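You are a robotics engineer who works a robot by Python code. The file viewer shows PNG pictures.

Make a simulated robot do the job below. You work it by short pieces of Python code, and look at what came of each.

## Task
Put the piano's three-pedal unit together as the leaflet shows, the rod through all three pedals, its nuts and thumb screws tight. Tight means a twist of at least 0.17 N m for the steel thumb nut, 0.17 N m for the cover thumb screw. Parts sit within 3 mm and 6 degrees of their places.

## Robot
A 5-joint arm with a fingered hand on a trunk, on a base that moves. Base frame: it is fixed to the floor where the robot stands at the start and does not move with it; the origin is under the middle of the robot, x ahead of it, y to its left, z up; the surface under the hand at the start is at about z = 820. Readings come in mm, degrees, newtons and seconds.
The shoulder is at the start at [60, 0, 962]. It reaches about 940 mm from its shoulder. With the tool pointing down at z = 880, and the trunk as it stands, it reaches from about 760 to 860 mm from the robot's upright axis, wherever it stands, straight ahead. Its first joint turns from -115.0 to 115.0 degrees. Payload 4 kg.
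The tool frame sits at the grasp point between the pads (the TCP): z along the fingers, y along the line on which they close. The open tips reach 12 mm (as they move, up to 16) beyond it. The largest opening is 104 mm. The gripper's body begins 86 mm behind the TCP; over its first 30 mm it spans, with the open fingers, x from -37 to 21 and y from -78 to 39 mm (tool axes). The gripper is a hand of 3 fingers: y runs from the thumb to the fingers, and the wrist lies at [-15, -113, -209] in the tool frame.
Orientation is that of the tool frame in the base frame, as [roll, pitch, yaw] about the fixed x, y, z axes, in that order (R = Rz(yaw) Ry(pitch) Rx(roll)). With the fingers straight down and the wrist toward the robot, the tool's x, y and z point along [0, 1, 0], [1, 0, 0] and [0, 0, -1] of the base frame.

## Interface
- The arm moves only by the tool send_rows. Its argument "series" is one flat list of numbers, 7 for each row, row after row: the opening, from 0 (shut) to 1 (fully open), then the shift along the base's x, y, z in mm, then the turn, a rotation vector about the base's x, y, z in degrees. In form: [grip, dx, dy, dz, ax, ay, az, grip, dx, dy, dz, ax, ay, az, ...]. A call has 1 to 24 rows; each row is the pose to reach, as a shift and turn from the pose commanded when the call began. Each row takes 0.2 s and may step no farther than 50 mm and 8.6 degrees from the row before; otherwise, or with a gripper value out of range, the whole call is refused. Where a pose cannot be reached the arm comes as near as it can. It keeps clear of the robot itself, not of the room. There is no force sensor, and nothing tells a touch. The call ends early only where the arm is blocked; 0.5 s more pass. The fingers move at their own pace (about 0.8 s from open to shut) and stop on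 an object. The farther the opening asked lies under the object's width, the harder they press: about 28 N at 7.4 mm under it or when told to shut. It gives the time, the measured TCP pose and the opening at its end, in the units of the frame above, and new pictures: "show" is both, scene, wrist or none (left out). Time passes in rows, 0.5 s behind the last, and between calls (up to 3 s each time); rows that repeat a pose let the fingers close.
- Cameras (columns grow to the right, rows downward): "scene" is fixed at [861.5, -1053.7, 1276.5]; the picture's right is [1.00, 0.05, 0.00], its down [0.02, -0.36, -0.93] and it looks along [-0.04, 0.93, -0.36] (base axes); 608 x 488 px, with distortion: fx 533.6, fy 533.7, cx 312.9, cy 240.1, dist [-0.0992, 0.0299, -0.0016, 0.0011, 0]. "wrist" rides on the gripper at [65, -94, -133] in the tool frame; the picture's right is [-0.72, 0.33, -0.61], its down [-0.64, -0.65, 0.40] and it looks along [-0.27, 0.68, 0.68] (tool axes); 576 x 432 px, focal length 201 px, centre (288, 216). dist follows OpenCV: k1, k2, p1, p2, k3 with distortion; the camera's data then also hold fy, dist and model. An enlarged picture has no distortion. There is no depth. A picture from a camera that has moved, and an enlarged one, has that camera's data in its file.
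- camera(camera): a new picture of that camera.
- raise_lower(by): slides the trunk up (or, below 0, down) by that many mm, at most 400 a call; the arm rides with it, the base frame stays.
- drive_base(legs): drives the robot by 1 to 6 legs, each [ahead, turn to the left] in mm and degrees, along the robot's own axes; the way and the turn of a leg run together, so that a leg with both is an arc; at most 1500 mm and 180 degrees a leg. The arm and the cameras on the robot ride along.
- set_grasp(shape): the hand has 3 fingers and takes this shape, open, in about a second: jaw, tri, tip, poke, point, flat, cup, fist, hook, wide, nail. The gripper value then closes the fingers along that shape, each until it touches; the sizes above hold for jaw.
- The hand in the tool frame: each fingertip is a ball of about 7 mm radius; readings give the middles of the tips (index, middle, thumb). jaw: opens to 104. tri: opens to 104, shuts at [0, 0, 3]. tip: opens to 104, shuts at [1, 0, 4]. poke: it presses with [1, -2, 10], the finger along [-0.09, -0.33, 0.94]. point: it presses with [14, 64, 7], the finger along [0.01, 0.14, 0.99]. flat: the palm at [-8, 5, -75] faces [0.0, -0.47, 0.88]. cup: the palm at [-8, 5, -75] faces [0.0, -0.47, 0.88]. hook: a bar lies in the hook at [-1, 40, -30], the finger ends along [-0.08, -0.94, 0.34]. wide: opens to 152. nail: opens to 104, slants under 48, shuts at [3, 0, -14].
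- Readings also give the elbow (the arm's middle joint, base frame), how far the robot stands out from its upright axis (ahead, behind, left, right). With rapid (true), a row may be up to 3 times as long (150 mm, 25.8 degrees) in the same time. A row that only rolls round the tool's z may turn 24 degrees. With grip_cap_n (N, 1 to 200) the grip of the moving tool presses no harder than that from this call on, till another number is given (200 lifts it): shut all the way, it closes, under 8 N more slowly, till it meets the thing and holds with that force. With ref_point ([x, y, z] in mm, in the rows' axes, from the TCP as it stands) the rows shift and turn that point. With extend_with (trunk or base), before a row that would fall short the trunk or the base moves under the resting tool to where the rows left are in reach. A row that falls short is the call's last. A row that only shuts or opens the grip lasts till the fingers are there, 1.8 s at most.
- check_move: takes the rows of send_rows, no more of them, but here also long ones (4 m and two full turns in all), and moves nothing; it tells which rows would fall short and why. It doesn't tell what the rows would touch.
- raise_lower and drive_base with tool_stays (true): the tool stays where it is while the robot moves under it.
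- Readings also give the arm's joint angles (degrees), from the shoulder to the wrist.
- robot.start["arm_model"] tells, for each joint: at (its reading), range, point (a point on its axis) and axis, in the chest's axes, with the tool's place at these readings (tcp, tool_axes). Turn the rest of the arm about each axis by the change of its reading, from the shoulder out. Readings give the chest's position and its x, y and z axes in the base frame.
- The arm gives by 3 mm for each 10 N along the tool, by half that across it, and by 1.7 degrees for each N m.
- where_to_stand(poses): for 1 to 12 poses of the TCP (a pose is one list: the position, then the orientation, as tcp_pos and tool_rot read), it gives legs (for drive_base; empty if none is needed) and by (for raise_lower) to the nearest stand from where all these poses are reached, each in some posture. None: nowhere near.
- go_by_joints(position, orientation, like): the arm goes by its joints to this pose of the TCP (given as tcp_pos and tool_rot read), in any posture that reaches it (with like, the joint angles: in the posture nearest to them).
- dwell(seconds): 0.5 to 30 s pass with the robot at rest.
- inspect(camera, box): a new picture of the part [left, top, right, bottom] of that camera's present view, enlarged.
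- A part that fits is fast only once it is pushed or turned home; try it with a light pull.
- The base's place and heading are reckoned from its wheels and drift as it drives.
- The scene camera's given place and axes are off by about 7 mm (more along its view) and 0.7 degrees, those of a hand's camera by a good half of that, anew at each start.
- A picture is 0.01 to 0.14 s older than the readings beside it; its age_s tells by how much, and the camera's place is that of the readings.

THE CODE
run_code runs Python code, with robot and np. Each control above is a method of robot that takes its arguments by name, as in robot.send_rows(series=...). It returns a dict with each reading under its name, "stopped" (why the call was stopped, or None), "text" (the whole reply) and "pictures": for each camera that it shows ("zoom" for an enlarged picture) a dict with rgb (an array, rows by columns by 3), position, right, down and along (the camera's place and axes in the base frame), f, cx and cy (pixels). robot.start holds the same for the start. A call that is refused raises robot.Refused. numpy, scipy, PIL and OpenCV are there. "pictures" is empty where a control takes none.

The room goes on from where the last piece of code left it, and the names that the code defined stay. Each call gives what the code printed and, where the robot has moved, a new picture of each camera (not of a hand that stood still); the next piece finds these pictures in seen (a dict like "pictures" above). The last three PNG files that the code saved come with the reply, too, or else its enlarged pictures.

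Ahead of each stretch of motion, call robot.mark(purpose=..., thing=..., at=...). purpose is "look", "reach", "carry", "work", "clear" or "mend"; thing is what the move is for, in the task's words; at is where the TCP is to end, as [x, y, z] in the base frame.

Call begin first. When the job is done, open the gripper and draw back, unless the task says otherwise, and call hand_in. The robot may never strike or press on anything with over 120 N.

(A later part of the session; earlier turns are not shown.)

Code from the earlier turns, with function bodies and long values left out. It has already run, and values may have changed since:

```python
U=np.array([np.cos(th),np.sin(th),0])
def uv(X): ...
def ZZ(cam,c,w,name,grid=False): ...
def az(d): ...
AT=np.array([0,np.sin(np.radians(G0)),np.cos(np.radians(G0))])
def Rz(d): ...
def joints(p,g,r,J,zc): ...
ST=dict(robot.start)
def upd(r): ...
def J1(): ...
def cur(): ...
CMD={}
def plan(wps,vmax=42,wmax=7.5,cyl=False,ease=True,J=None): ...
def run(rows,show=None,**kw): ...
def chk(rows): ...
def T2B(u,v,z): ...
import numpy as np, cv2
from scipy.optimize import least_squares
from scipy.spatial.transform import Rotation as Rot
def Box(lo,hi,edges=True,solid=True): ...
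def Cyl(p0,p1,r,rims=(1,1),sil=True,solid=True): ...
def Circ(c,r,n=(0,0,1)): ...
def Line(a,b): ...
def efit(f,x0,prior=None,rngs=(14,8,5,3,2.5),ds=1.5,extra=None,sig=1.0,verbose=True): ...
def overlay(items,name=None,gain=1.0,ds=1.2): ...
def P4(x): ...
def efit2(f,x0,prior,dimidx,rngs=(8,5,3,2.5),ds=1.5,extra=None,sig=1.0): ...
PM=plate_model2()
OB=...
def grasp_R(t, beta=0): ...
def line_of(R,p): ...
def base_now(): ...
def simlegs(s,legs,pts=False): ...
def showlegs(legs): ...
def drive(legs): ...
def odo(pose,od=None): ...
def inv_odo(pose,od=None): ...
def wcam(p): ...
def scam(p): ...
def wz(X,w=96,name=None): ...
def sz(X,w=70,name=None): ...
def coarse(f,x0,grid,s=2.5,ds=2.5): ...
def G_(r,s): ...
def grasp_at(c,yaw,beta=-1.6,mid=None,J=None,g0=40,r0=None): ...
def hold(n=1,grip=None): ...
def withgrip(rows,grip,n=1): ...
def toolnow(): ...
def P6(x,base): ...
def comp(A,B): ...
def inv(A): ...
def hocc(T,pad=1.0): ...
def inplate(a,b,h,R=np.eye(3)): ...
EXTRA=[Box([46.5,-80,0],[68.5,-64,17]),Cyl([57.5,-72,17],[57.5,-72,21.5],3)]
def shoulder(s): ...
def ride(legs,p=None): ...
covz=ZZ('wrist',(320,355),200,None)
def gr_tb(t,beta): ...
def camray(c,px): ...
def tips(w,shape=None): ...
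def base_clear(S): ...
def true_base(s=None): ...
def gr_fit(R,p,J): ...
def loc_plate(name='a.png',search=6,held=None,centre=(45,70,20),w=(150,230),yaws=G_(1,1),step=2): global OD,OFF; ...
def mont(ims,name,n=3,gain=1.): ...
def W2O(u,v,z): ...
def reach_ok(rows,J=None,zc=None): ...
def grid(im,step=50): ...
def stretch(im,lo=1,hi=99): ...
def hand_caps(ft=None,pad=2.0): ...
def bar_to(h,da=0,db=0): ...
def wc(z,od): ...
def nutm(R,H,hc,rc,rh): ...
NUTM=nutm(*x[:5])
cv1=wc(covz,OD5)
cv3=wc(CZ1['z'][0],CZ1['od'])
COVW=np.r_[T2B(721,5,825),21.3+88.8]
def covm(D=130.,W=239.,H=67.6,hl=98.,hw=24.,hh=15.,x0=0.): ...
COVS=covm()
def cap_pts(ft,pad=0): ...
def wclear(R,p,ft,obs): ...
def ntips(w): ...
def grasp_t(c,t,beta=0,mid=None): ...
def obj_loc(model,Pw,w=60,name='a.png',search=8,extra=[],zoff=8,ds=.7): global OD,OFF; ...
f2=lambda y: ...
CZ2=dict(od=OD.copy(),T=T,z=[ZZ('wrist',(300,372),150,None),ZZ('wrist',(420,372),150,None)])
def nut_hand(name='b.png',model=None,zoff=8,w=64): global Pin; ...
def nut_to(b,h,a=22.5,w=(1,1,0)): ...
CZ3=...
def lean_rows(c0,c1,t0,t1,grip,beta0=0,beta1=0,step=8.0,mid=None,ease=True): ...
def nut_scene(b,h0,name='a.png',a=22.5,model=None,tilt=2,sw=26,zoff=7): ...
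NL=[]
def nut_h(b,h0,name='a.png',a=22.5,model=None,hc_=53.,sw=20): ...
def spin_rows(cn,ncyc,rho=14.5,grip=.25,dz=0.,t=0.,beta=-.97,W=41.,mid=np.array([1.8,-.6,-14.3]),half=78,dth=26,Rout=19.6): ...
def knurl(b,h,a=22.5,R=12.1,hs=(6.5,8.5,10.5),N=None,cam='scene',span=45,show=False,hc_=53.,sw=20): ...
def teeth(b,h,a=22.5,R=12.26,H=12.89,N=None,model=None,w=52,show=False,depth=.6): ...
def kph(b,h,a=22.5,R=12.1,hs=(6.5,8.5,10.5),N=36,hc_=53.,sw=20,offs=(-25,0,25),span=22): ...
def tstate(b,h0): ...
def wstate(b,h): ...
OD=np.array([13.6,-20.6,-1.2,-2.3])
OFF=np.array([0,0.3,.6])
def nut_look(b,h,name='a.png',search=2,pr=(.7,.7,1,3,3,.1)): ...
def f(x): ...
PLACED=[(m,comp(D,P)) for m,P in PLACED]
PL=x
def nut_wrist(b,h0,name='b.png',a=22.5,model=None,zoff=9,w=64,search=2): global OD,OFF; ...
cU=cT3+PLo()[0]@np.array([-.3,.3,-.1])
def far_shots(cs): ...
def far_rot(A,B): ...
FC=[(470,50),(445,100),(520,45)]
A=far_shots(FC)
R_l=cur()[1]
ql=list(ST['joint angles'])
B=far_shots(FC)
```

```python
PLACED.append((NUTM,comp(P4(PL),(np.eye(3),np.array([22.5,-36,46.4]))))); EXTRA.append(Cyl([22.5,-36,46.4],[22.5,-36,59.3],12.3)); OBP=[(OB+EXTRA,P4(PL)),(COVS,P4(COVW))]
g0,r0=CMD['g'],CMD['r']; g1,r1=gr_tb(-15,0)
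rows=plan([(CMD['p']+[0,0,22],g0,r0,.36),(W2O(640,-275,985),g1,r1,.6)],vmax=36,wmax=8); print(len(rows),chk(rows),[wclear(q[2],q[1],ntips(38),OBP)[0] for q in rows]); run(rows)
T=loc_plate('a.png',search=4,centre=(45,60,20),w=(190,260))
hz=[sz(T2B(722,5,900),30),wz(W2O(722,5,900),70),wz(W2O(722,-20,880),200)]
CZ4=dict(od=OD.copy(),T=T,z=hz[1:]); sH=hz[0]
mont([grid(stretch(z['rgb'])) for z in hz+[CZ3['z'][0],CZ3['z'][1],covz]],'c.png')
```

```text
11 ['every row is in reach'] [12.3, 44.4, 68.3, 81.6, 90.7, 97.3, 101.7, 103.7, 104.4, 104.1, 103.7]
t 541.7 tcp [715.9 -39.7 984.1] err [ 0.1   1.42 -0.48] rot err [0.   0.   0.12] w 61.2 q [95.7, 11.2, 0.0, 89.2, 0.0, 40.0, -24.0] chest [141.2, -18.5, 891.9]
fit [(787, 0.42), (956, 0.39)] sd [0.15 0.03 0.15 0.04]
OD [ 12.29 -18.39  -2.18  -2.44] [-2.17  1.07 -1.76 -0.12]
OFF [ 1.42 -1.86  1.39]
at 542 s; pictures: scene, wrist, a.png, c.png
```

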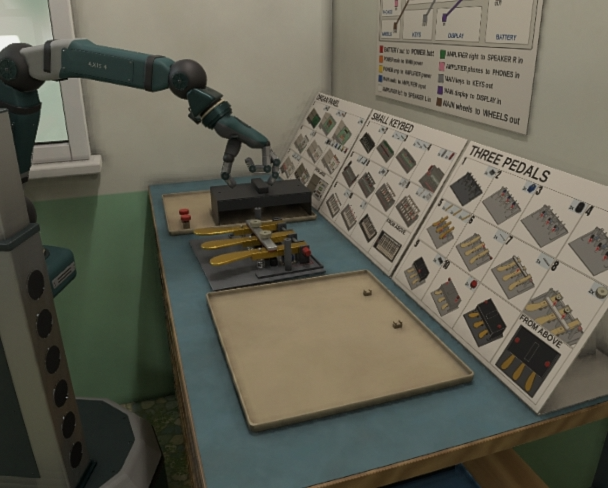

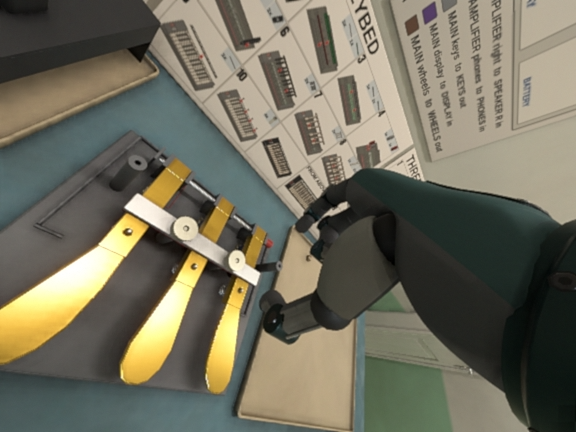

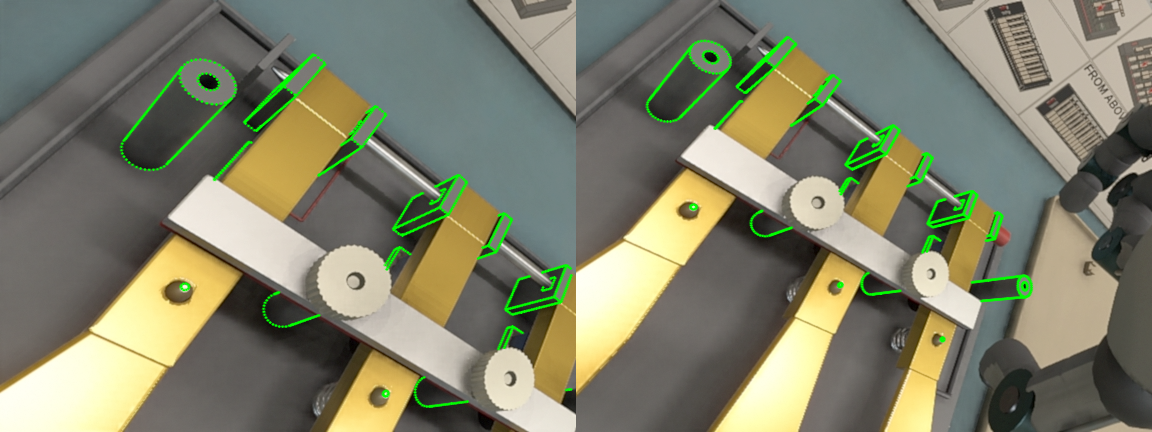

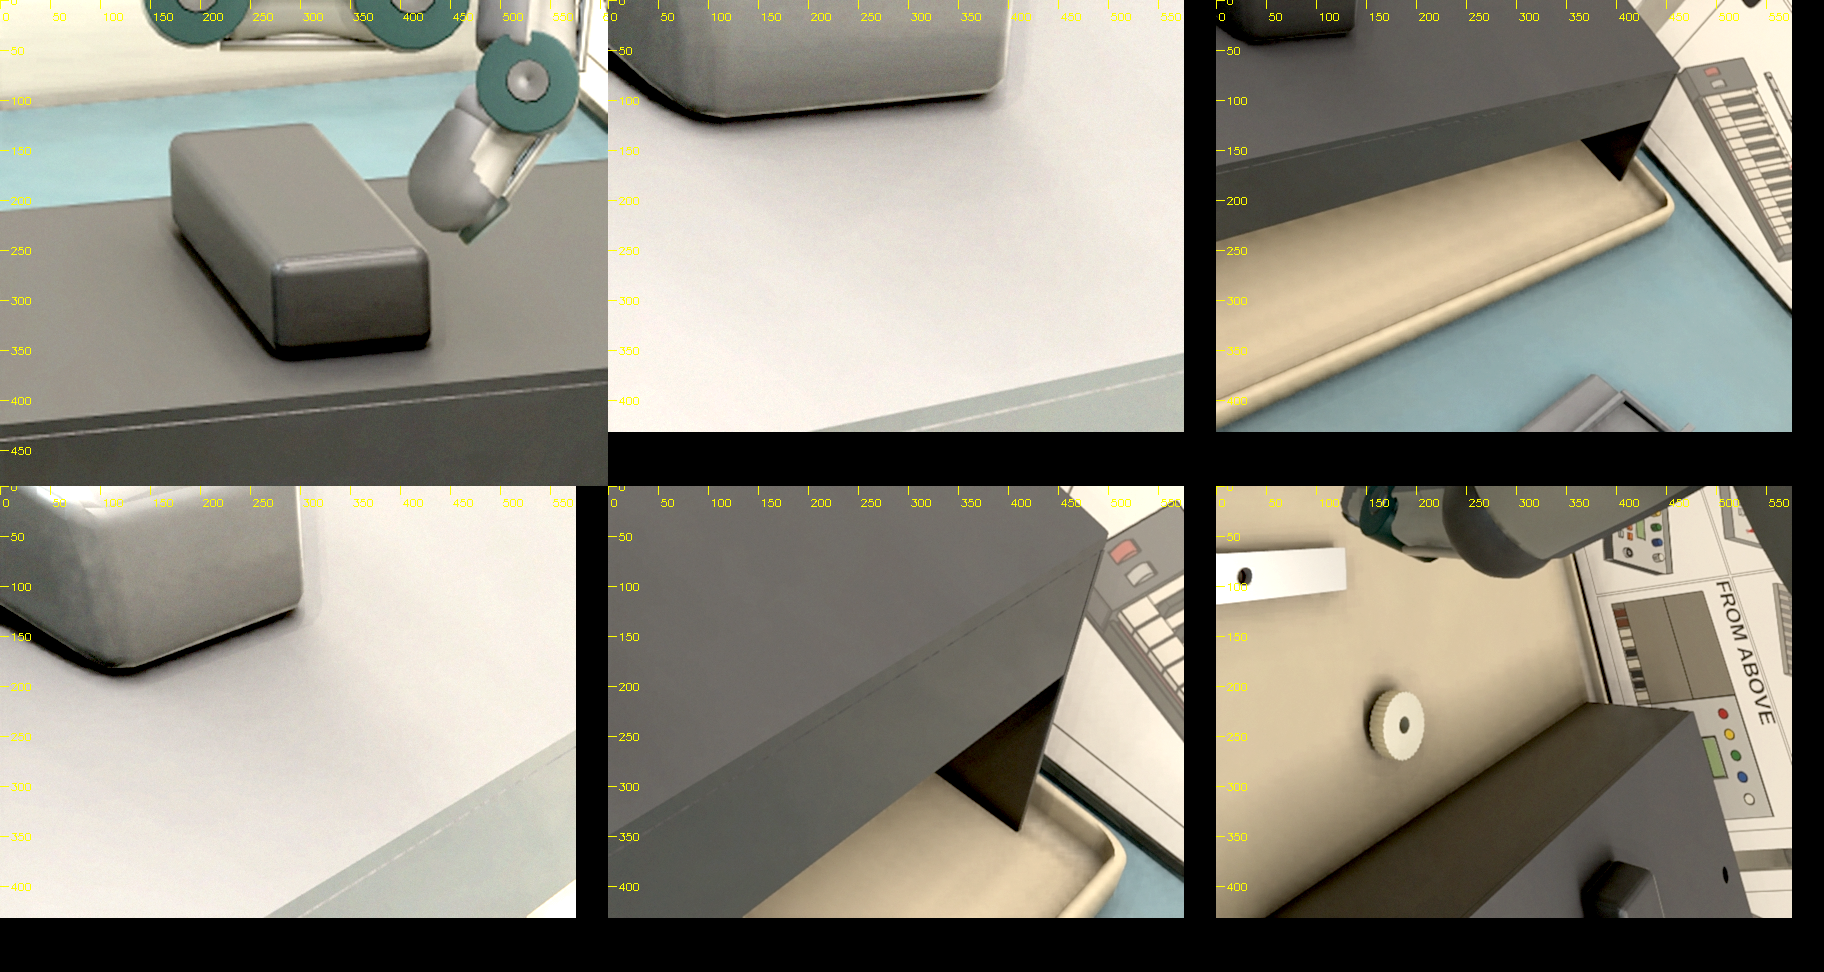

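```python
def covm2(D,W,H,hl,hw,hh,hx,ap,holex):
    e=1.0
    return [Box([-D/2,-W/2,H-ap],[D/2,W/2,H],edges=False),Box([-D/2,-W/2,0],[D/2,-W/2+1.5,H],edges=False),Box([-D/2,W/2-1.5,0],[D/2,W/2,H],edges=False),Box([D/2-1.5,-W/2,0],[D/2,W/2,H],edges=False),
      Line([-D/2,-W/2,H],[-D/2,W/2,H]),Line([D/2,-W/2,H],[D/2,W/2,H]),Line([-D/2,-W/2,H],[D/2,-W/2,H]),Line([-D/2,W/2,H],[D/2,W/2,H]),
      Line([-D/2,-W/2,0],[D/2,-W/2,0]),Line([-D/2,W/2,0],[D/2,W/2,0]),Line([D/2,-W/2,0],[D/2,W/2,0]),Line([-D/2,-W/2,H-ap],[-D/2,W/2,H-ap])]+[Line([i*D/2,j*W/2,0],[i*D/2,j*W/2,H]) for i in (-1,1) for j in (-1,1)]+[
      Box([hx-hl/2,-hw/2,H+.3],[hx+hl/2,hw/2,H+hh]),Circ([holex,104,H],3.2),Circ([holex,-104,H],3.2)]
sA=sz(T2B(640,0,870),60); sC=sz(T2B(820,0,870),60)
cams=[scam(sH),scam(sA),scam(sC),cv1,cv3,wc(CZ3['z'][0],CZ3['od']),wc(CZ3['z'][1],CZ3['od']),wc(CZ4['z'][1],CZ4['od']),wc(CZ2['z'][0],CZ2['od']),wc(CZ2['z'][1],CZ2['od'])]
grp=[-1,-1,-1,0,1,2,2,3,4,4]; Tn=inv_odo(toolnow())
ocs=[[(hand_caps(None,2),Tn),(PM,P4(PL))]]*3+[[]]*5+[[(hand_caps(ntips(34),3),inv_odo(CZ2['T'],CZ2['od']))]]*2
def f(x,build=True):
    m=covm2(*x[3:12]) if build else None; P=P4(COVW+np.r_[x[0],x[1],0,x[2]])
    return [(c,m,(P[0],P[1]+(x[12+3*k:15+3*k] if k>=0 else 0)),o) for c,k,o in zip(cams,grp,ocs)]
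x0=np.r_[0,0,0,130,239,67.6,96,24,15,0,27,0,np.zeros(15)]
overlay(f(x0)[:3],'b.png')
x=efit2(f,x0,np.r_[3,3,1,3,3,2,5,2,2,4,4,3,[1.5,1.5,1]*5],list(range(3,12)),rngs=(16,12,8,5,3),ds=2.); print(x[:12],x[12:].reshape(5,3))
L=overlay(f(x)); mont(L,'a.png',n=4,gain=1.1)
```

```text
numpy/_core/fromnumeric.py:3860: RuntimeWarning: Mean of empty slice.
  return _methods._mean(a, axis=axis, dtype=dtype,
numpy/_core/_methods.py:144: RuntimeWarning: invalid value encountered in scalar divide
  ret = ret.dtype.type(ret / rcount)
fit [(214, 0.41), (349, 0.24), (267, 0.31), (344, 0.22), (163, 0.37), (46, 0.21), (125, 0.34), (221, 0.28), (63, 0.11), (0, nan)]
[  0.04   0.24   0.09 130.48 239.96  67.76  89.52  25.79  17.33  -0.21  27.78   0.14] [[-0.16 -2.12 -0.93]
 [ 0.69 -0.37  0.26]
 [ 1.45  0.03 -0.56]
 [-0.47 -0.66 -0.04]
 [ 1.42 -1.24 -0.56]]
at 542 s; pictures: b.png
```

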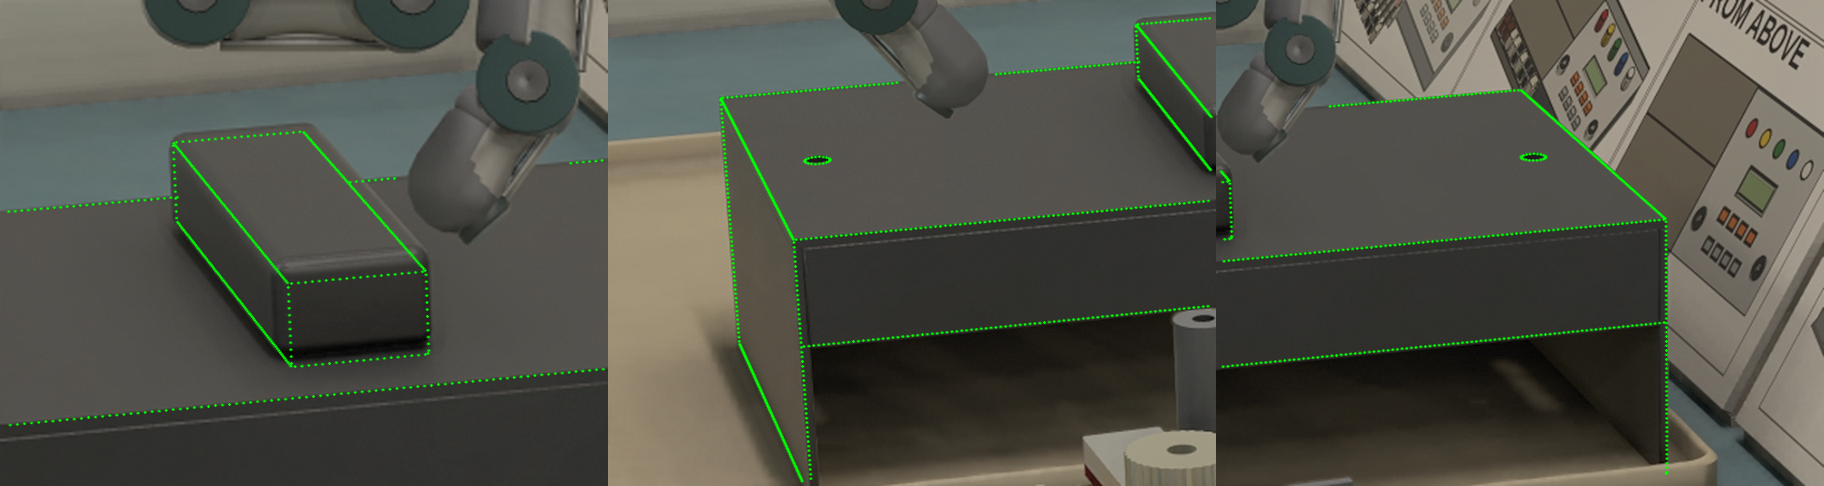

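```python
COVW=COVW+np.r_[x[0],x[1],0,x[2]]; CD,CWd,CH=130.4,240.,67.8
COVM=covm2(CD,CWd,CH,90,26,17.5,0,27.8,0); COVS=covm(CD,CWd,CH,90,26,17.5); OBP=[(OB+EXTRA,P4(PL)),(COVS,P4(COVW))]
def cov_T(Pc,t,across=False,mid=np.array([0.6,-0.6,3.4]),hg=10.3,beta=0):
    R=Pc[0]@(Rz(-90) if across else np.eye(3))@grasp_R(t,beta); return (R,Pc[1]+[0,0,CH+hg]-R@mid)
Pc0=P4(COVW); Pc1=comp(P4(PL),(np.eye(3),np.array([47.5,0,0.])))
def v_at(T_,u):
    Wl,al=line_of(*T_); W=uv(np.r_[Wl,0]); a=uv(np.r_[al,0]); return W[1]+(u-W[0])*a[1]/a[0]
for across,ts in ((False,(-30,-34,-38,-42,-46)),(True,(45,50,55,60))):
    for t in ts:
        T0,T1=cov_T(Pc0,t,across),cov_T(Pc1,t,across); o=[]
        for u in (150,180,204):
            v0,v1=v_at(T0,u),v_at(T1,u); J0=T2B(u,v0,0); g,r=gr_fit(T0[0],T0[1],J0); o.append((u,round(v0),round(joints(T0[1],g,r,J0,892.)[4]),round(v1)))
        print(across,t,round(g),round(r),o)
print(true_base())
```

```text
False -30 46 -44 [(150, -795, 862, 80), (180, -751, 810, 62), (204, -716, 770, 47)]
False -34 49 -48 [(150, -705, 783, 123), (180, -666, 735, 103), (204, -635, 697, 87)]
False -38 51 -52 [(150, -636, 721, 164), (180, -600, 676, 142), (204, -572, 641, 124)]
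False -42 54 -56 [(150, -580, 671, 203), (180, -548, 628, 179), (204, -522, 595, 159)]
False -46 56 -60 [(150, -535, 630, 239), (180, -505, 589, 213), (204, -481, 556, 192)]
True 45 56 59 [(150, -565, 631, 204), (180, -538, 592, 175), (204, -516, 561, 152)]
True 50 59 63 [(150, -611, 651, 166), (180, -581, 610, 139), (204, -558, 577, 118)]
True 55 63 67 [(150, -651, 669, 136), (180, -620, 626, 111), (204, -595, 592, 91)]
True 60 66 71 [(150, -687, 685, 113), (180, -654, 641, 89), (204, -627, 606, 70)]
[104.97 -69.6   68.68]
at 542 s; pictures: none, as the robot has not moved
```

```python
tC=-37.
for h in (45,40,35,30,24):
    for u in range(165,80,-1):
        s=odo((Rz(h+21.3),T2B(u,-620,0)))
        if base_clear([np.r_[s[1][:2],az(s[0][:,0])]])[0]>=13: print(h,u,round(u+60*np.cos(np.radians(h))),end='; '); break
Tt=odo(cov_T(Pc0,tC)); Wl,al=line_of(*Tt); n=np.array([-al[1],al[0]]); tb=true_base()
def L(d): return [[-50,90-tb[2]],[d[0],0],[d[1],-57]]
def e(d): s=simlegs(base_now(),L(d)); return [(shoulder(s)[:2]-Wl)@n,true_base(s)[0]-146]
legs=L(least_squares(e,[-550.,100]).x); print(); showlegs(legs); fut=simlegs(base_now(),legs); print(true_base(fut)); Jf=shoulder(fut); g,r=gr_fit(Tt[0],Tt[1],Jf); print(g,r,np.round(joints(Tt[1],g,r,Jf,892.)))
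J=J1(); hd=base_now()[2]-21.3
def polar(azd,rad,z): return np.r_[J1()[:2]+rad*np.array([np.cos(np.radians(azd+21.3)),np.sin(np.radians(azd+21.3))]),z]
pn=polar(hd-58,570,990); ride(legs,pn); print(uv(pn))
```

```text
45 147 189; 40 148 194; 35 151 200; 30 157 209; 24 151 206; 
legs [[-50.0, 21.3], [-602.4, 0.0], [109.7, -57.0]] centre [ 142.01 -628.56] heading 30.6 shoulder [ 193.68 -598.06] gaps (20, 193)
[ 146.  -628.4   33. ]
50.37064455350102 -51.38789392196263 [ 69.  49.  48.  33. 665.]
tcp rides u 591.0 717.0 v -759.0 196.0 z 990.0
[713.14  68.04 990.  ]
at 542 s; pictures: none, as the robot has not moved
```

```python
robot.mark(purpose='reach',thing='cover',at=[float(v) for v in Tt[1]])
rows=plan([(pn,g,r,1.0)],vmax=44,wmax=8,cyl=True); print(len(rows),chk(rows),min(wclear(q[2],q[1],tips(100,'tip'),OBP)[0] for q in rows)); run(rows); print(ST['fingertips'],ST['width'])
T=toolnow(); CZ5=dict(od=OD.copy(),T=T,z=[wz(W2O(525,20,845),120),wz(W2O(721,5,900),160)])
drive(legs); print(true_base(),ST['fingertips'],ST['width'])
mont([z['rgb'] for z in CZ5['z']],'c.png',gain=1.2)
```

```text
10 ['every row is in reach'] 71.4
t 544.0 tcp [642.1 321.3 990.2] err [ 2.39 -1.14  0.2 ] rot err [-0.11 -0.07 -0.33] w 101.2 q [56.6, 3.9, 0.0, 102.2, 0.0, 23.6, -51.5] chest [141.2, -18.5, 891.9]
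[[-0.1, 58.4, 4.0], [-8.2, -3.6, -47.7], [0.1, -58.9, 2.0]] 101.2
 t 551.2 base [ 355.4 -527.8   51.3] shoulder [ 191.36 -590.84  891.79] heading 30.004400343314128 tcp [ 694.25 -861.86  988.9 ] w 101.2
[ 143.06 -620.8    32.45] [[0.4, 58.2, 2.8], [-8.2, -3.6, -47.7], [0.1, -58.9, 2.0]] 101.2
at 551 s; pictures: scene, wrist, c.png
```

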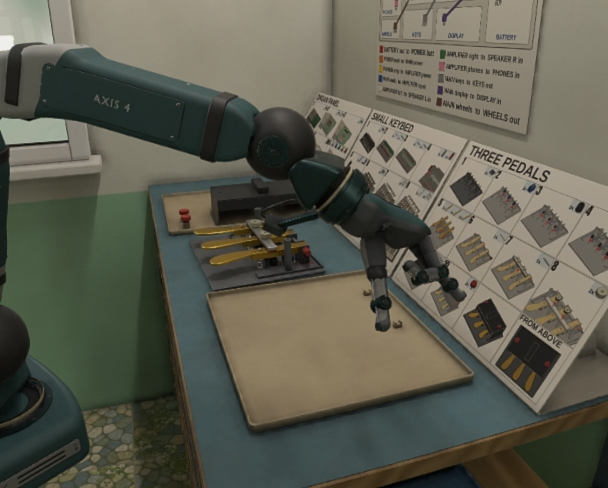

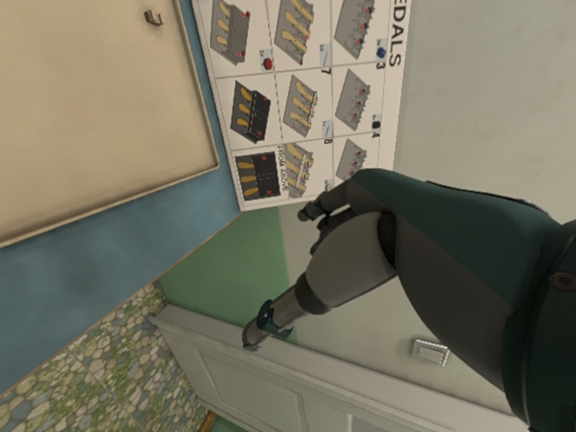

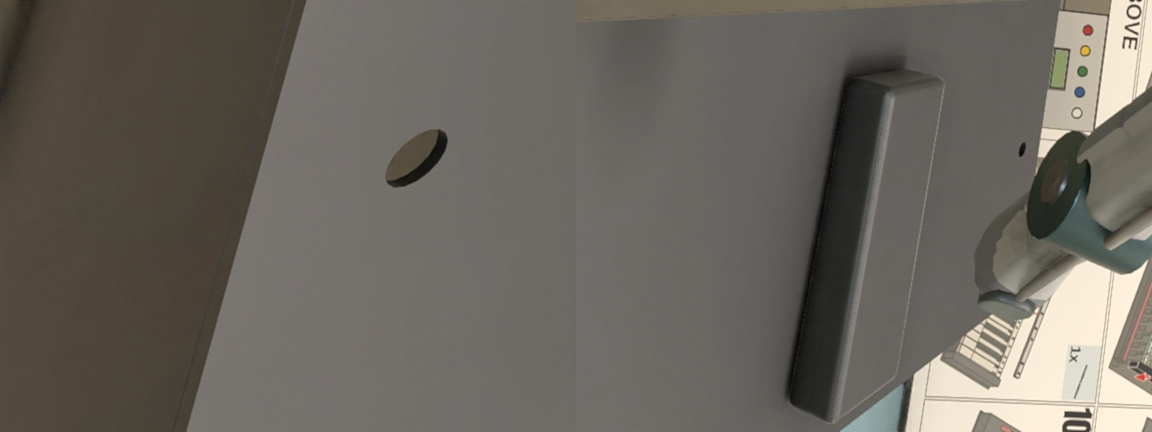

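```python
MIDC=np.array([0.4,-0.4,3.2])
def cov_grasp(h,beta=-0.6):
    Co=odo(P4(COVW)); p,g,r,R=grasp_at(Co[1]+[0,0,CH+h],az(Co[0][:,0]),beta,MIDC,None,50,-51); return p+OFF,g,r,R
OFF=np.array([0,0,.5]); p,g,r,R=cov_grasp(50); print(g,r,np.degrees(np.arcsin(R[2,0])))
rows=plan([(polar(8,560,990),g,r,1.),(polar(36,690,980),g,r,1.),(p,g,r,1.)],vmax=45,cyl=True); print(len(rows),reach_ok(rows),chk(rows),[wclear(q[2],q[1],tips(102,'tip'),OBP)[0] for q in rows],max(uv(q[1])[0] for q in rows))
run(rows)
def cov_loc(name='a.png',search=10,yaws=G_(1.5,.75),step=2):
    global OD,OFF
    T=toolnow(); Co=odo(P4(COVW)); zs=[wz(Co[1]+[0,0,CH+8],150),wz(Co[1]+Co[0]@[20,70,CH-10],300)]
    f=lambda x:[(wcam(z),COVM,odo(P4(COVW),x),[hocc(T,1.5)]) for z in zs]
    x=coarse(f,OD,{0:G_(search,step),1:G_(search,step),3:yaws},s=4) if search else OD; x=efit(f,x,prior=np.array([10,10,1.5,1.5]),rngs=(12,8,5,3)); print('OD',x,x-OD); OD=x; OFF=CMD['p']-T[1]; overlay(f(x),name,gain=1.3)
    I_=comp(inv(odo(P4(COVW))),T); print('OFF',OFF,'tips on cover',[I_[0]@np.array(ST['fingertips'][k])+I_[1]-[0,0,CH] for k in (0,2)]); return T
T=cov_loc()
```

```text
51.580819170312814 -52.091227346432134 -38.18205387681148
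wrist dist 480 669 q2 [1, 47] q4max 105 q6 [22, 36]
21 True ['every row is in reach'] [374.0, 349.0, 322.7, 295.5, 261.4, 229.5, 196.4, 165.0, 136.9, 117.9, 114.3, 94.7, 88.0, 95.9, 102.6, 95.8, 66.3, 50.6, 39.9, 30.6, 27.6] 752.3660802133271
t 555.8 tcp [697.8 250.7 945.2] err [-0.61 -0.59  1.32] rot err [-0.06  0.28 -0.06] w 101.2 q [-17.3, 47.2, 0.0, 45.1, 0.0, 36.3, -51.8] chest [355.3, -527.8, 891.8]
fit [(347, 0.9), (612, 0.32)] sd [0.34 0.11 0.06 0.05]
OD [ 11.4  -15.03  -1.5   -2.56] [-0.89  3.36  0.68 -0.12]
OFF [0.96 0.4  0.13] tips on cover [array([55.17,  2.18, 50.65]), array([-61.93,   2.76,  50.15])]
at 556 s; pictures: scene, wrist, a.png
```

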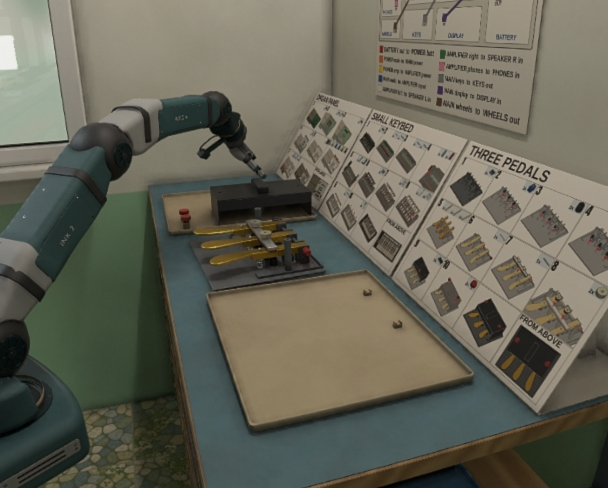

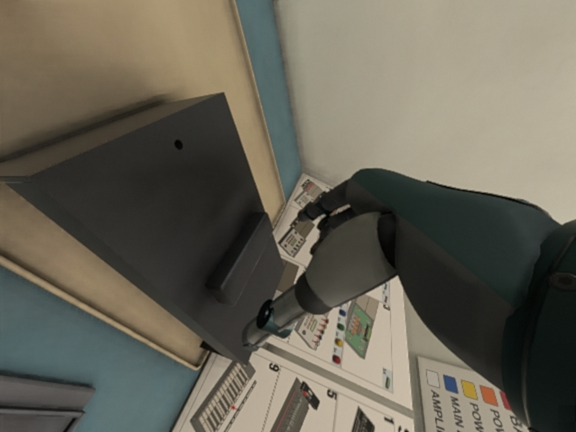

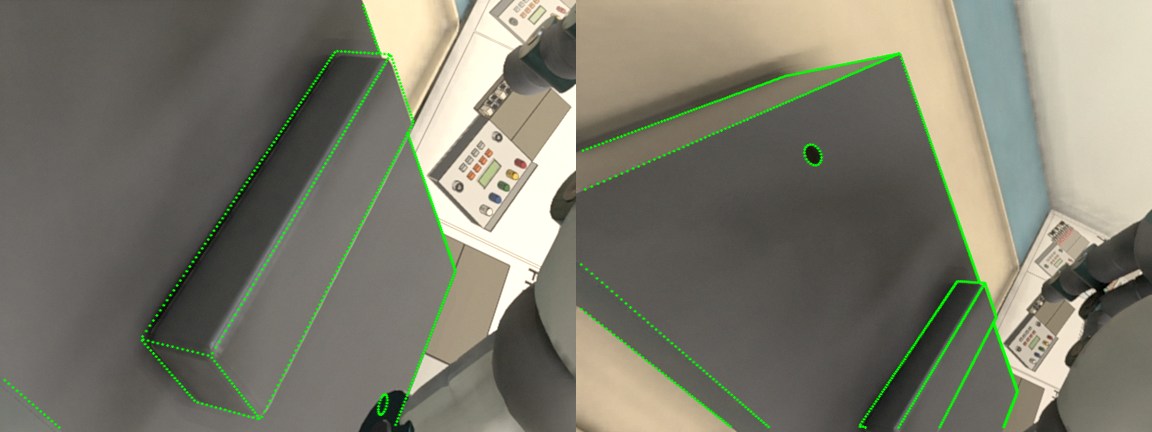

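```python
def cov_grasp(h,beta=-0.6,skew=-1.2):
    Co=odo(P4(COVW)); p,g,r,R=grasp_at(Co[1]+[0,0,CH+h],az(Co[0][:,0])+skew,beta,MIDC,None,50,-51); return p+OFF,g,r,R
p,g,r,R=cov_grasp(10.8); print(g,r,np.degrees(np.arcsin(R[2,0])),joints(p,g,r,J1(),891.8)[4])
rows=plan([(cov_grasp(30)[0],g,r,1.),(p,g,r,1.)],vmax=11); print(len(rows),chk(rows),[wclear(q[2],q[1]-OFF,np.array(ST['fingertips']),OBP) for q in rows]); run(rows); print(ST['fingertips'])
T=cov_loc(search=3,yaws=G_(0,1),step=1)
mont([sz(T2B(722,5,905),36)['rgb']],'b.png',gain=1.3)
```

```text
50.321283452069665 -50.0456814537336 -36.15489521737081 665.6922307964435
5 ['every row is in reach'] [(23.1, 0), (14.3, 6), (7.3, 6), (5.8, 6), (3.6, 6)]
t 557.4 tcp [699.8 255.3 905. ] err [ 0.36  0.06 -0.06] rot err [-0.18 -0.1   0.12] w 101.2 q [-17.3, 49.4, 0.0, 46.9, 0.0, 33.6, -50.2] chest [355.2, -527.7, 891.8]
[[0.4, 58.2, 2.8], [-8.2, -3.6, -47.7], [0.1, -58.9, 2.0]]
fit [(244, 0.5), (499, 0.34)] sd [0.36 0.13 0.05 0.05]
OD [ 12.64 -14.39  -0.94  -2.46] [1.24 0.64 0.57 0.11]
OFF [ 0.87 -0.89 -0.18] tips on cover [array([59.43, -0.82, 11.27]), array([-57.65,   1.76,  11.29])]
at 557 s; pictures: scene, wrist, a.png, b.png
```

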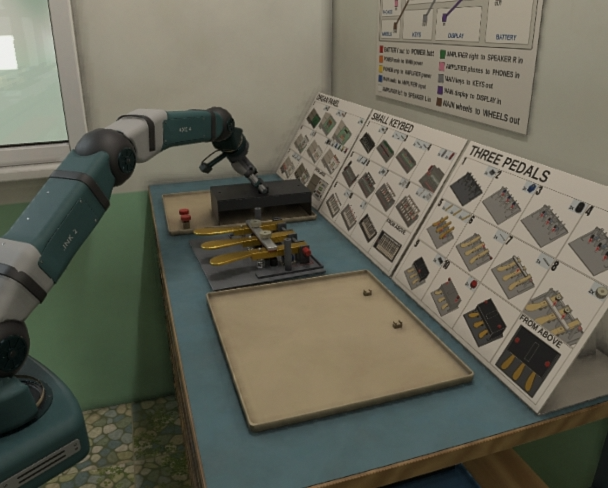

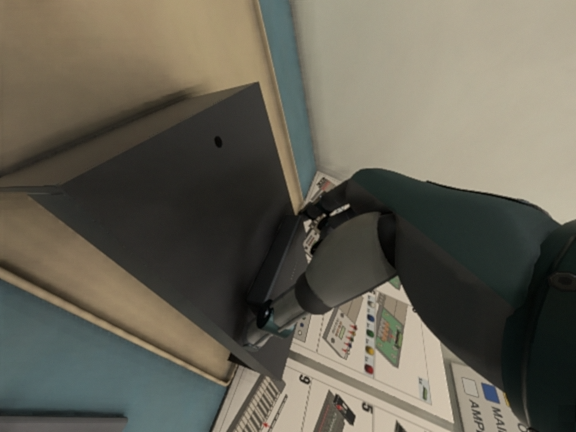

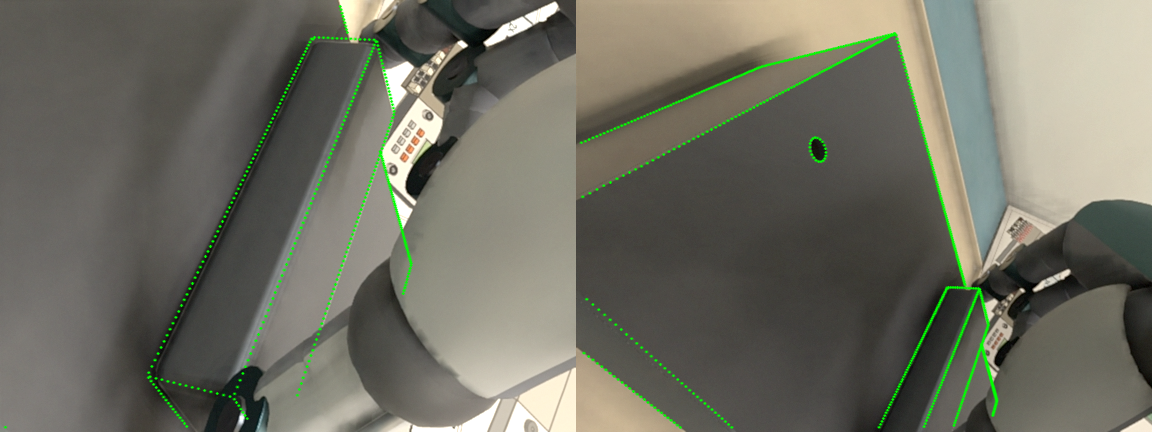

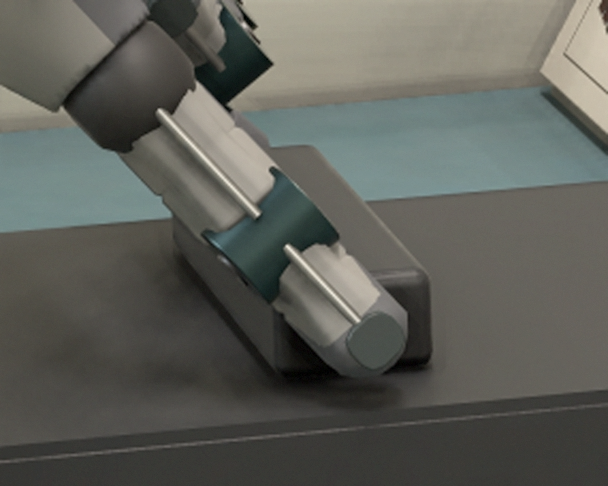

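```python
Co=odo(P4(COVW))
rows=plan([(CMD['p']+Co[0]@np.array([-.6,-.4,-1.0]),g,r,1.)],vmax=5,ease=False); run(withgrip(rows,0,1),grip_cap_n=14); print(ST['fingertips'],ST['width'])
T=toolnow(); Pin=comp(inv(T),odo(P4(COVW)))
robot.mark(purpose='carry',thing='cover',at=[float(v) for v in inplate(47.5,0,78)[1]])
rows=plan([(CMD['p']+[0,0,24]-3*U,g,r,0)],vmax=7); run(rows); print(ST['fingertips'],ST['width'])
def cov_hand(name='a.png',grid_=None):
    global Pin
    T=toolnow(); H=comp(T,Pin); zs=[wz(H[1]+[0,0,CH+8],150),wz(H[1]+H[0]@[0,70,CH-10],330)]
    f=lambda x:[(wcam(z),COVM,comp(T,comp(Pin,comp((np.eye(3),np.array([0,0,78.])),comp(P6(x,(np.eye(3),np.zeros(3))),(np.eye(3),np.array([0,0,-78.])))))),[hocc(T,1.5)]) for z in zs]
    x=coarse(f,np.zeros(6),grid_ or {3:G_(4,1),4:G_(3,1),5:G_(2,1)},s=4); x=efit(f,x,prior=np.array([2,2,2,5,5,3]),rngs=(12,8,5,3)); print('in hand',x); overlay(f(x),name,gain=1.3); Pin=comp(inv(T),f(x)[0][2])
    H=inv_odo(comp(T,Pin)); I_=inv(Pin); print('cover',uv(H[1]),Rot.from_matrix(H[0]).as_euler('xyz',degrees=True)-[0,0,21.3],'tips',[I_[0]@np.array(ST['fingertips'][k])+I_[1]-[0,0,CH] for k in (0,2)]); return T
T=cov_hand()
zs=sz(inv_odo(comp(T,Pin))[1]+[0,0,40],120); overlay([(scam(zs),COVM,inv_odo(comp(T,Pin)),[])],'b.png',gain=1.2)
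```

```text
t 558.3 tcp [699.5 255.5 906.1] err [-0.5   0.71  2.04] rot err [-0.1  -0.08  0.13] w 96.3 q [-17.3, 49.4, 0.0, 46.7, 0.0, 33.5, -50.2] chest [355.1, -527.9, 891.8]
[[-0.4, 52.5, 3.9], [-9.7, -4.0, -49.9], [0.3, -57.0, 2.0]] 96.3
t 559.8 tcp [697.1 255.2 928.1] err [-0.11  1.5   0.04] rot err [-0.13  0.02  0.18] w 91.2 q [-17.4, 49.4, 0.0, 43.2, 0.0, 37.3, -50.2] chest [355.3, -527.7, 891.8]
[[0.7, 45.2, 5.9], [-8.7, -4.0, -47.2], [-0.3, -47.9, 4.5]] 91.2
fit [(96, 1.61), (312, 0.95)] sd [0.26 0.13 0.17 0.09 0.18 0.11]
in hand [-0.56  1.47  0.22  0.49 -1.47 -2.71]
cover [717.24   6.34 845.99] [ 0.62 -1.31 86.29] tips [array([47.21, -0.71,  9.01]), array([-45.82,  -3.12,  12.19])]
at 562 s; pictures: scene, wrist, a.png, b.png
```

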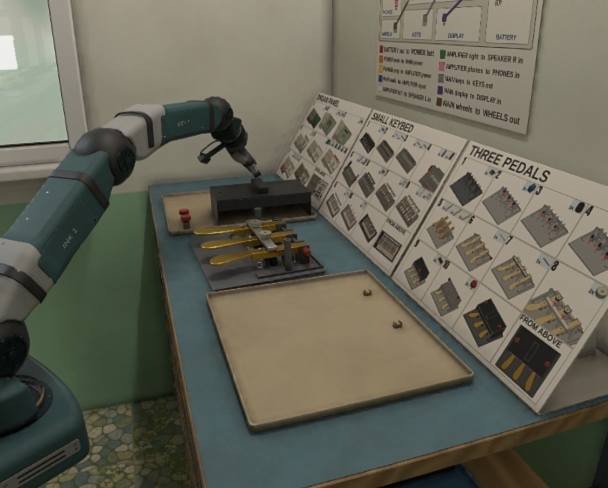

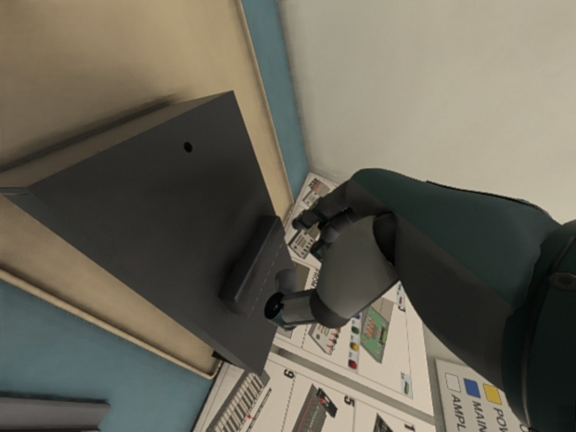

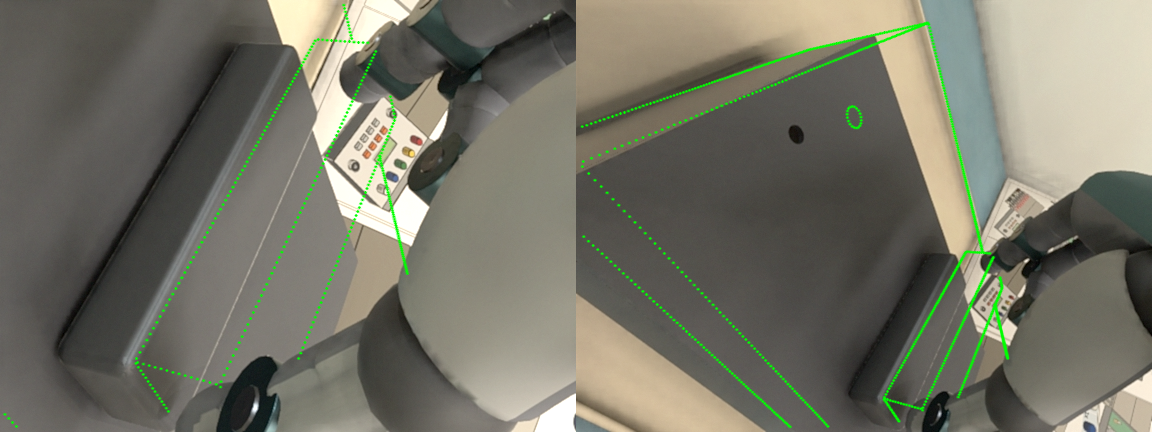

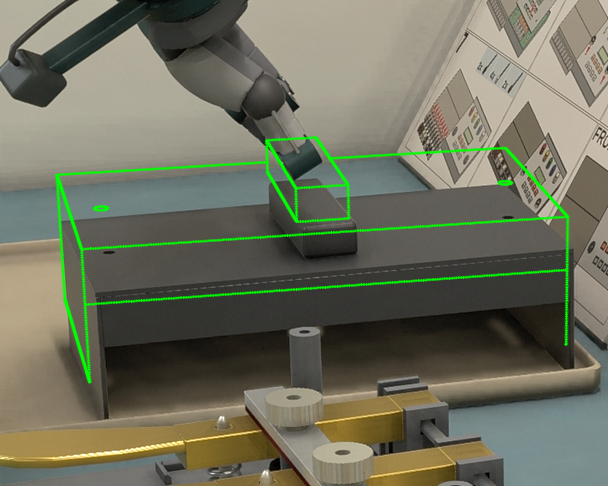

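```python
r_=robot.dwell(seconds=0.5) if False else None
T=toolnow(); Tn=inv_odo(T); zs=[sz(T2B(722,5,900),30),sz(T2B(640,0,870),60),sz(T2B(820,0,870),60)]
oc=[(hand_caps(ntips(0),3),Tn),(PM,P4(PL))]+PLACED
f=lambda x:[(scam(z),COVM,P4(COVW+np.r_[x[0],x[1],0,x[2]]),oc) for z in zs]
x=coarse(f,np.zeros(3),{0:G_(4,1),1:G_(4,1),2:G_(2,1)},s=3); x=efit(f,x,prior=np.array([5,5,3]),rngs=(10,6,4,3)); print(x,Rz(-COVW[3])@np.r_[x[:2],0]); overlay(f(x),'a.png',gain=1.2)
COVW=COVW+np.r_[x[0],x[1],0,x[2]]; OBP=[(OB+EXTRA,P4(PL)),(COVS,P4(COVW))]
```

```text
fit [(309, 0.46), (516, 0.19), (366, 0.29)] sd [0.03 0.06 0.03]
[-0.6  -1.59 -0.5 ] [-1.29  1.11  0.  ]
at 565 s; pictures: a.png
```

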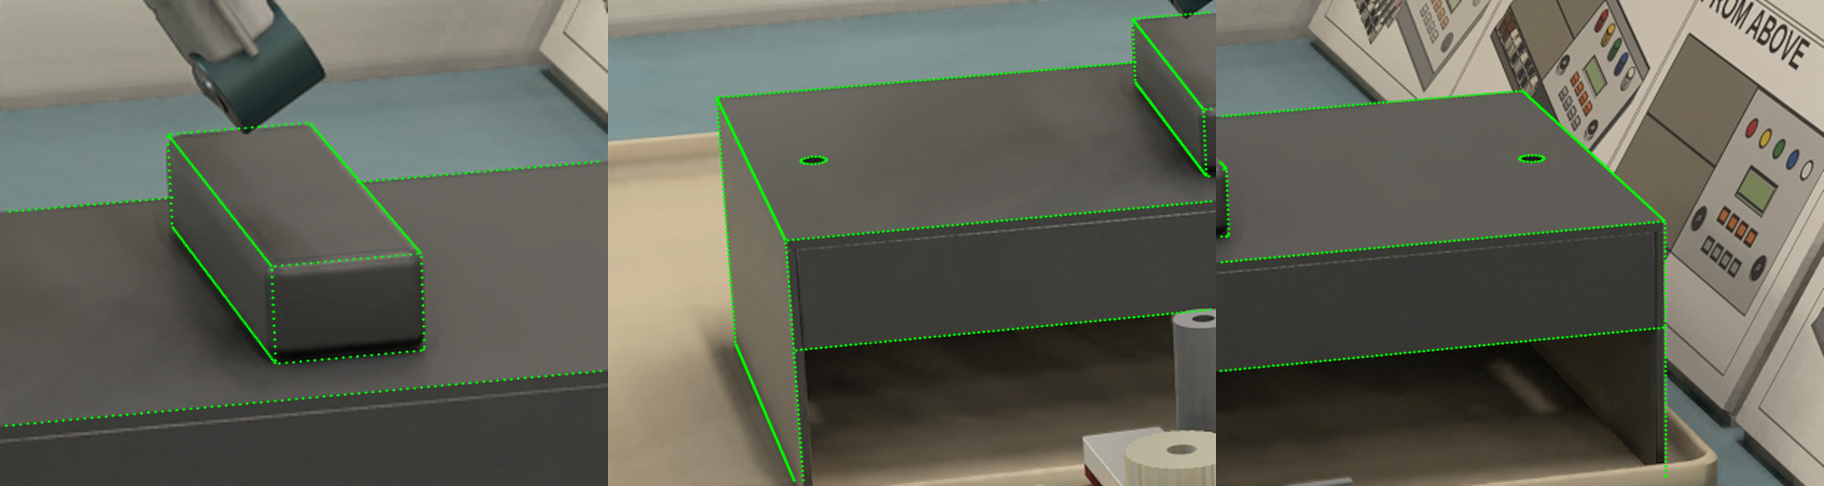

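```python
robot.mark(purpose='mend',thing='cover',at=[float(v) for v in cov_grasp(11.5)[0]])
upd(robot.set_grasp(shape='tip')); CMD['grip']=1.0; print(ST['fingertips'],ST['width'])
T=cov_loc(search=3,yaws=G_(0,1),step=1)
p,g,r,R=cov_grasp(11.3,skew=-0.8); print(g,r,np.degrees(np.arcsin(R[2,0])))
rows=plan([(p,g,r,1.)],vmax=8); run(rows); print(ST['fingertips'])
T=cov_loc(search=2,yaws=G_(0,1),step=1)
i0=sz(T2B(722,-45,900),24)['rgb']; w0=wz(odo(P4(COVW))[1]+odo(P4(COVW))[0]@[50,0,78],60)['rgb']
mont([i0,w0],'b.png',gain=1.5)
```

```text
[[-0.1, 56.4, 2.1], [-8.9, -4.5, -47.2], [0.9, -57.7, 2.8]] 92.6
fit [(298, 0.65), (553, 0.47)] sd [0.39 0.15 0.07 0.05]
OD [ 12.31 -14.88  -0.9   -2.46] [-0.33 -0.49  0.03 -0.  ]
OFF [ 0.81 -1.66  0.52] tips on cover [array([59.2 ,  0.54, 34.42]), array([-54.88,   2.12,  32.42])]
50.338222736458576 -50.07409295479935 -36.182556691775524
t 567.5 tcp [698.5 253.1 906.4] err [-0.27  1.44 -0.14] rot err [-0.26 -0.09  0.2 ] w 101.9 q [-17.3, 48.8, 0.0, 47.7, 0.0, 33.3, -50.3] chest [355.3, -527.7, 891.8]
[[0.2, 58.0, 1.7], [-8.9, -4.5, -47.2], [-0.5, -59.7, 2.3]]
fit [(252, 0.43), (510, 0.26)] sd [0.34 0.12 0.05 0.05]
OD [ 12.08 -13.93  -1.2   -2.46] [-0.23  0.95 -0.29  0.  ]
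OFF [ 0.9  -2.43  0.55] tips on cover [array([58.17, -0.11, 13.26]), array([-59.53,   0.48,  12.45])]
at 568 s; pictures: scene, wrist, a.png, b.png
```

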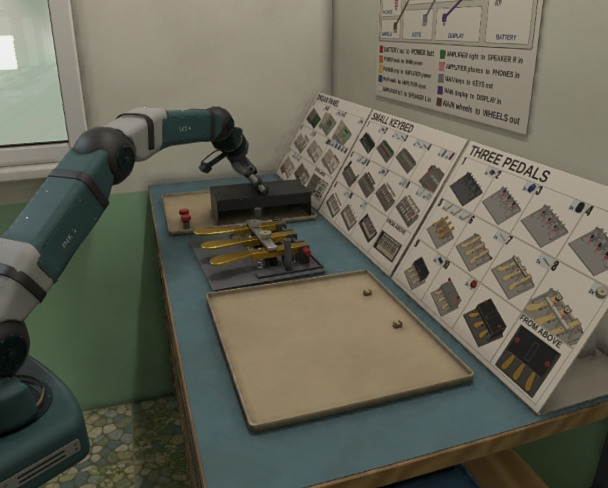

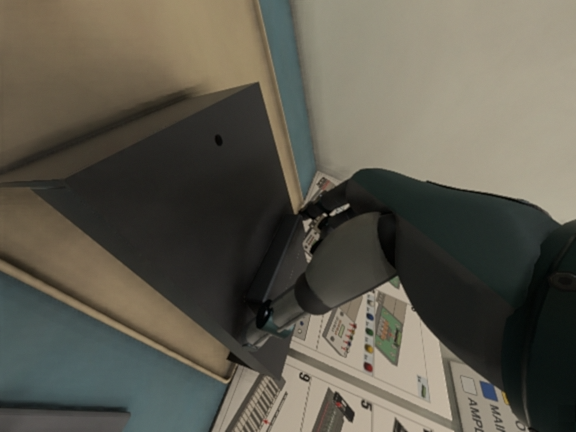

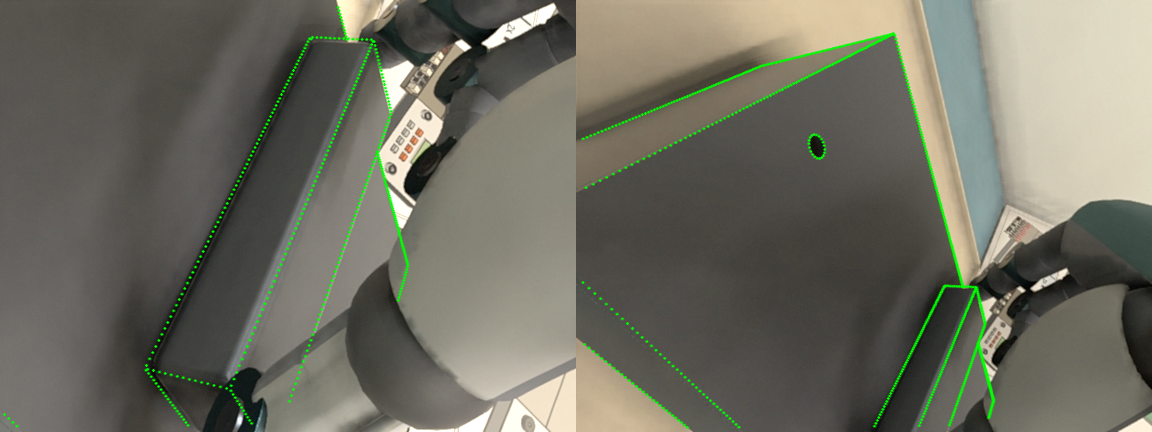

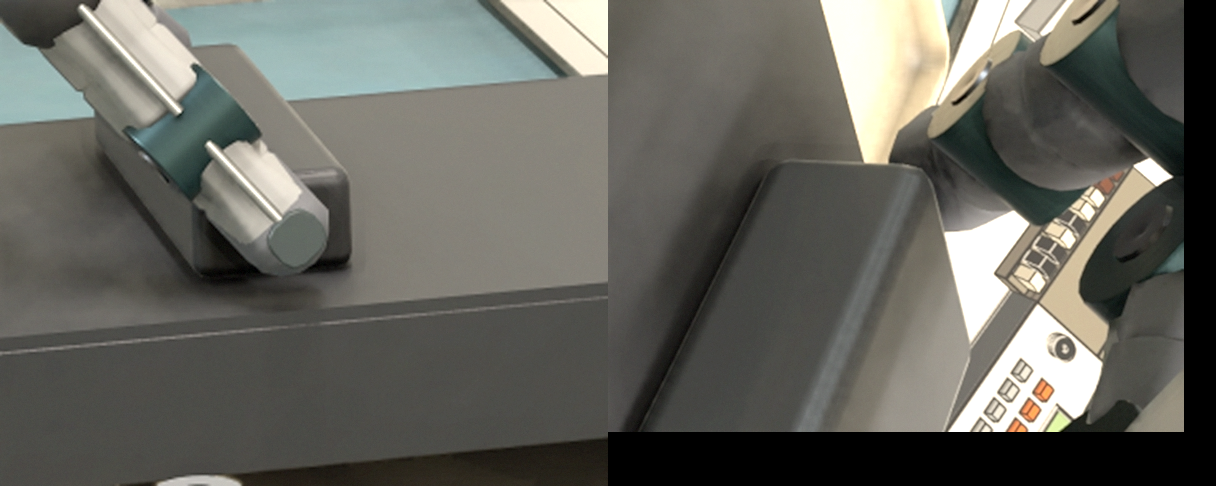

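```python
Co=odo(P4(COVW))
rows=plan([(CMD['p']+Co[0]@np.array([.3,-.2,-1.0]),g,r,1.)],vmax=5,ease=False); run(withgrip(rows,0,5),grip_cap_n=18); print(ST['fingertips'],ST['width'])
T=cov_loc(search=2,yaws=G_(0,1),step=1)
i0=sz(T2B(722,-45,900),24)['rgb']; w0=wz(odo(P4(COVW))[1]+odo(P4(COVW))[0]@[50,0,78],60)['rgb']; w1=wz(odo(P4(COVW))[1]+odo(P4(COVW))[0]@[-50,0,78],90)['rgb']
mont([i0,w0,w1],'b.png',gain=1.5)
```

```text
t 569.6 tcp [698.1 253.3 906.5] err [-0.77  1.3   0.96] rot err [-0.11 -0.05  0.2 ] w 89.1 q [-17.3, 48.7, 0.0, 47.9, 0.0, 33.2, -50.2] chest [355.3, -527.7, 891.8]
[[0.3, 48.4, 4.4], [-9.3, -3.4, -55.7], [-0.6, -51.8, 4.1]] 89.1
fit [(223, 0.36), (503, 0.24)] sd [0.34 0.13 0.05 0.05]
OD [ 11.35 -13.07  -1.02  -2.58] [-0.73  0.86  0.17 -0.12]
OFF [ 1.41 -2.3  -0.56] tips on cover [array([48.01, -0.61, 10.97]), array([-52.19,  -0.1 ,  10.96])]
at 570 s; pictures: scene, wrist, a.png, b.png
```

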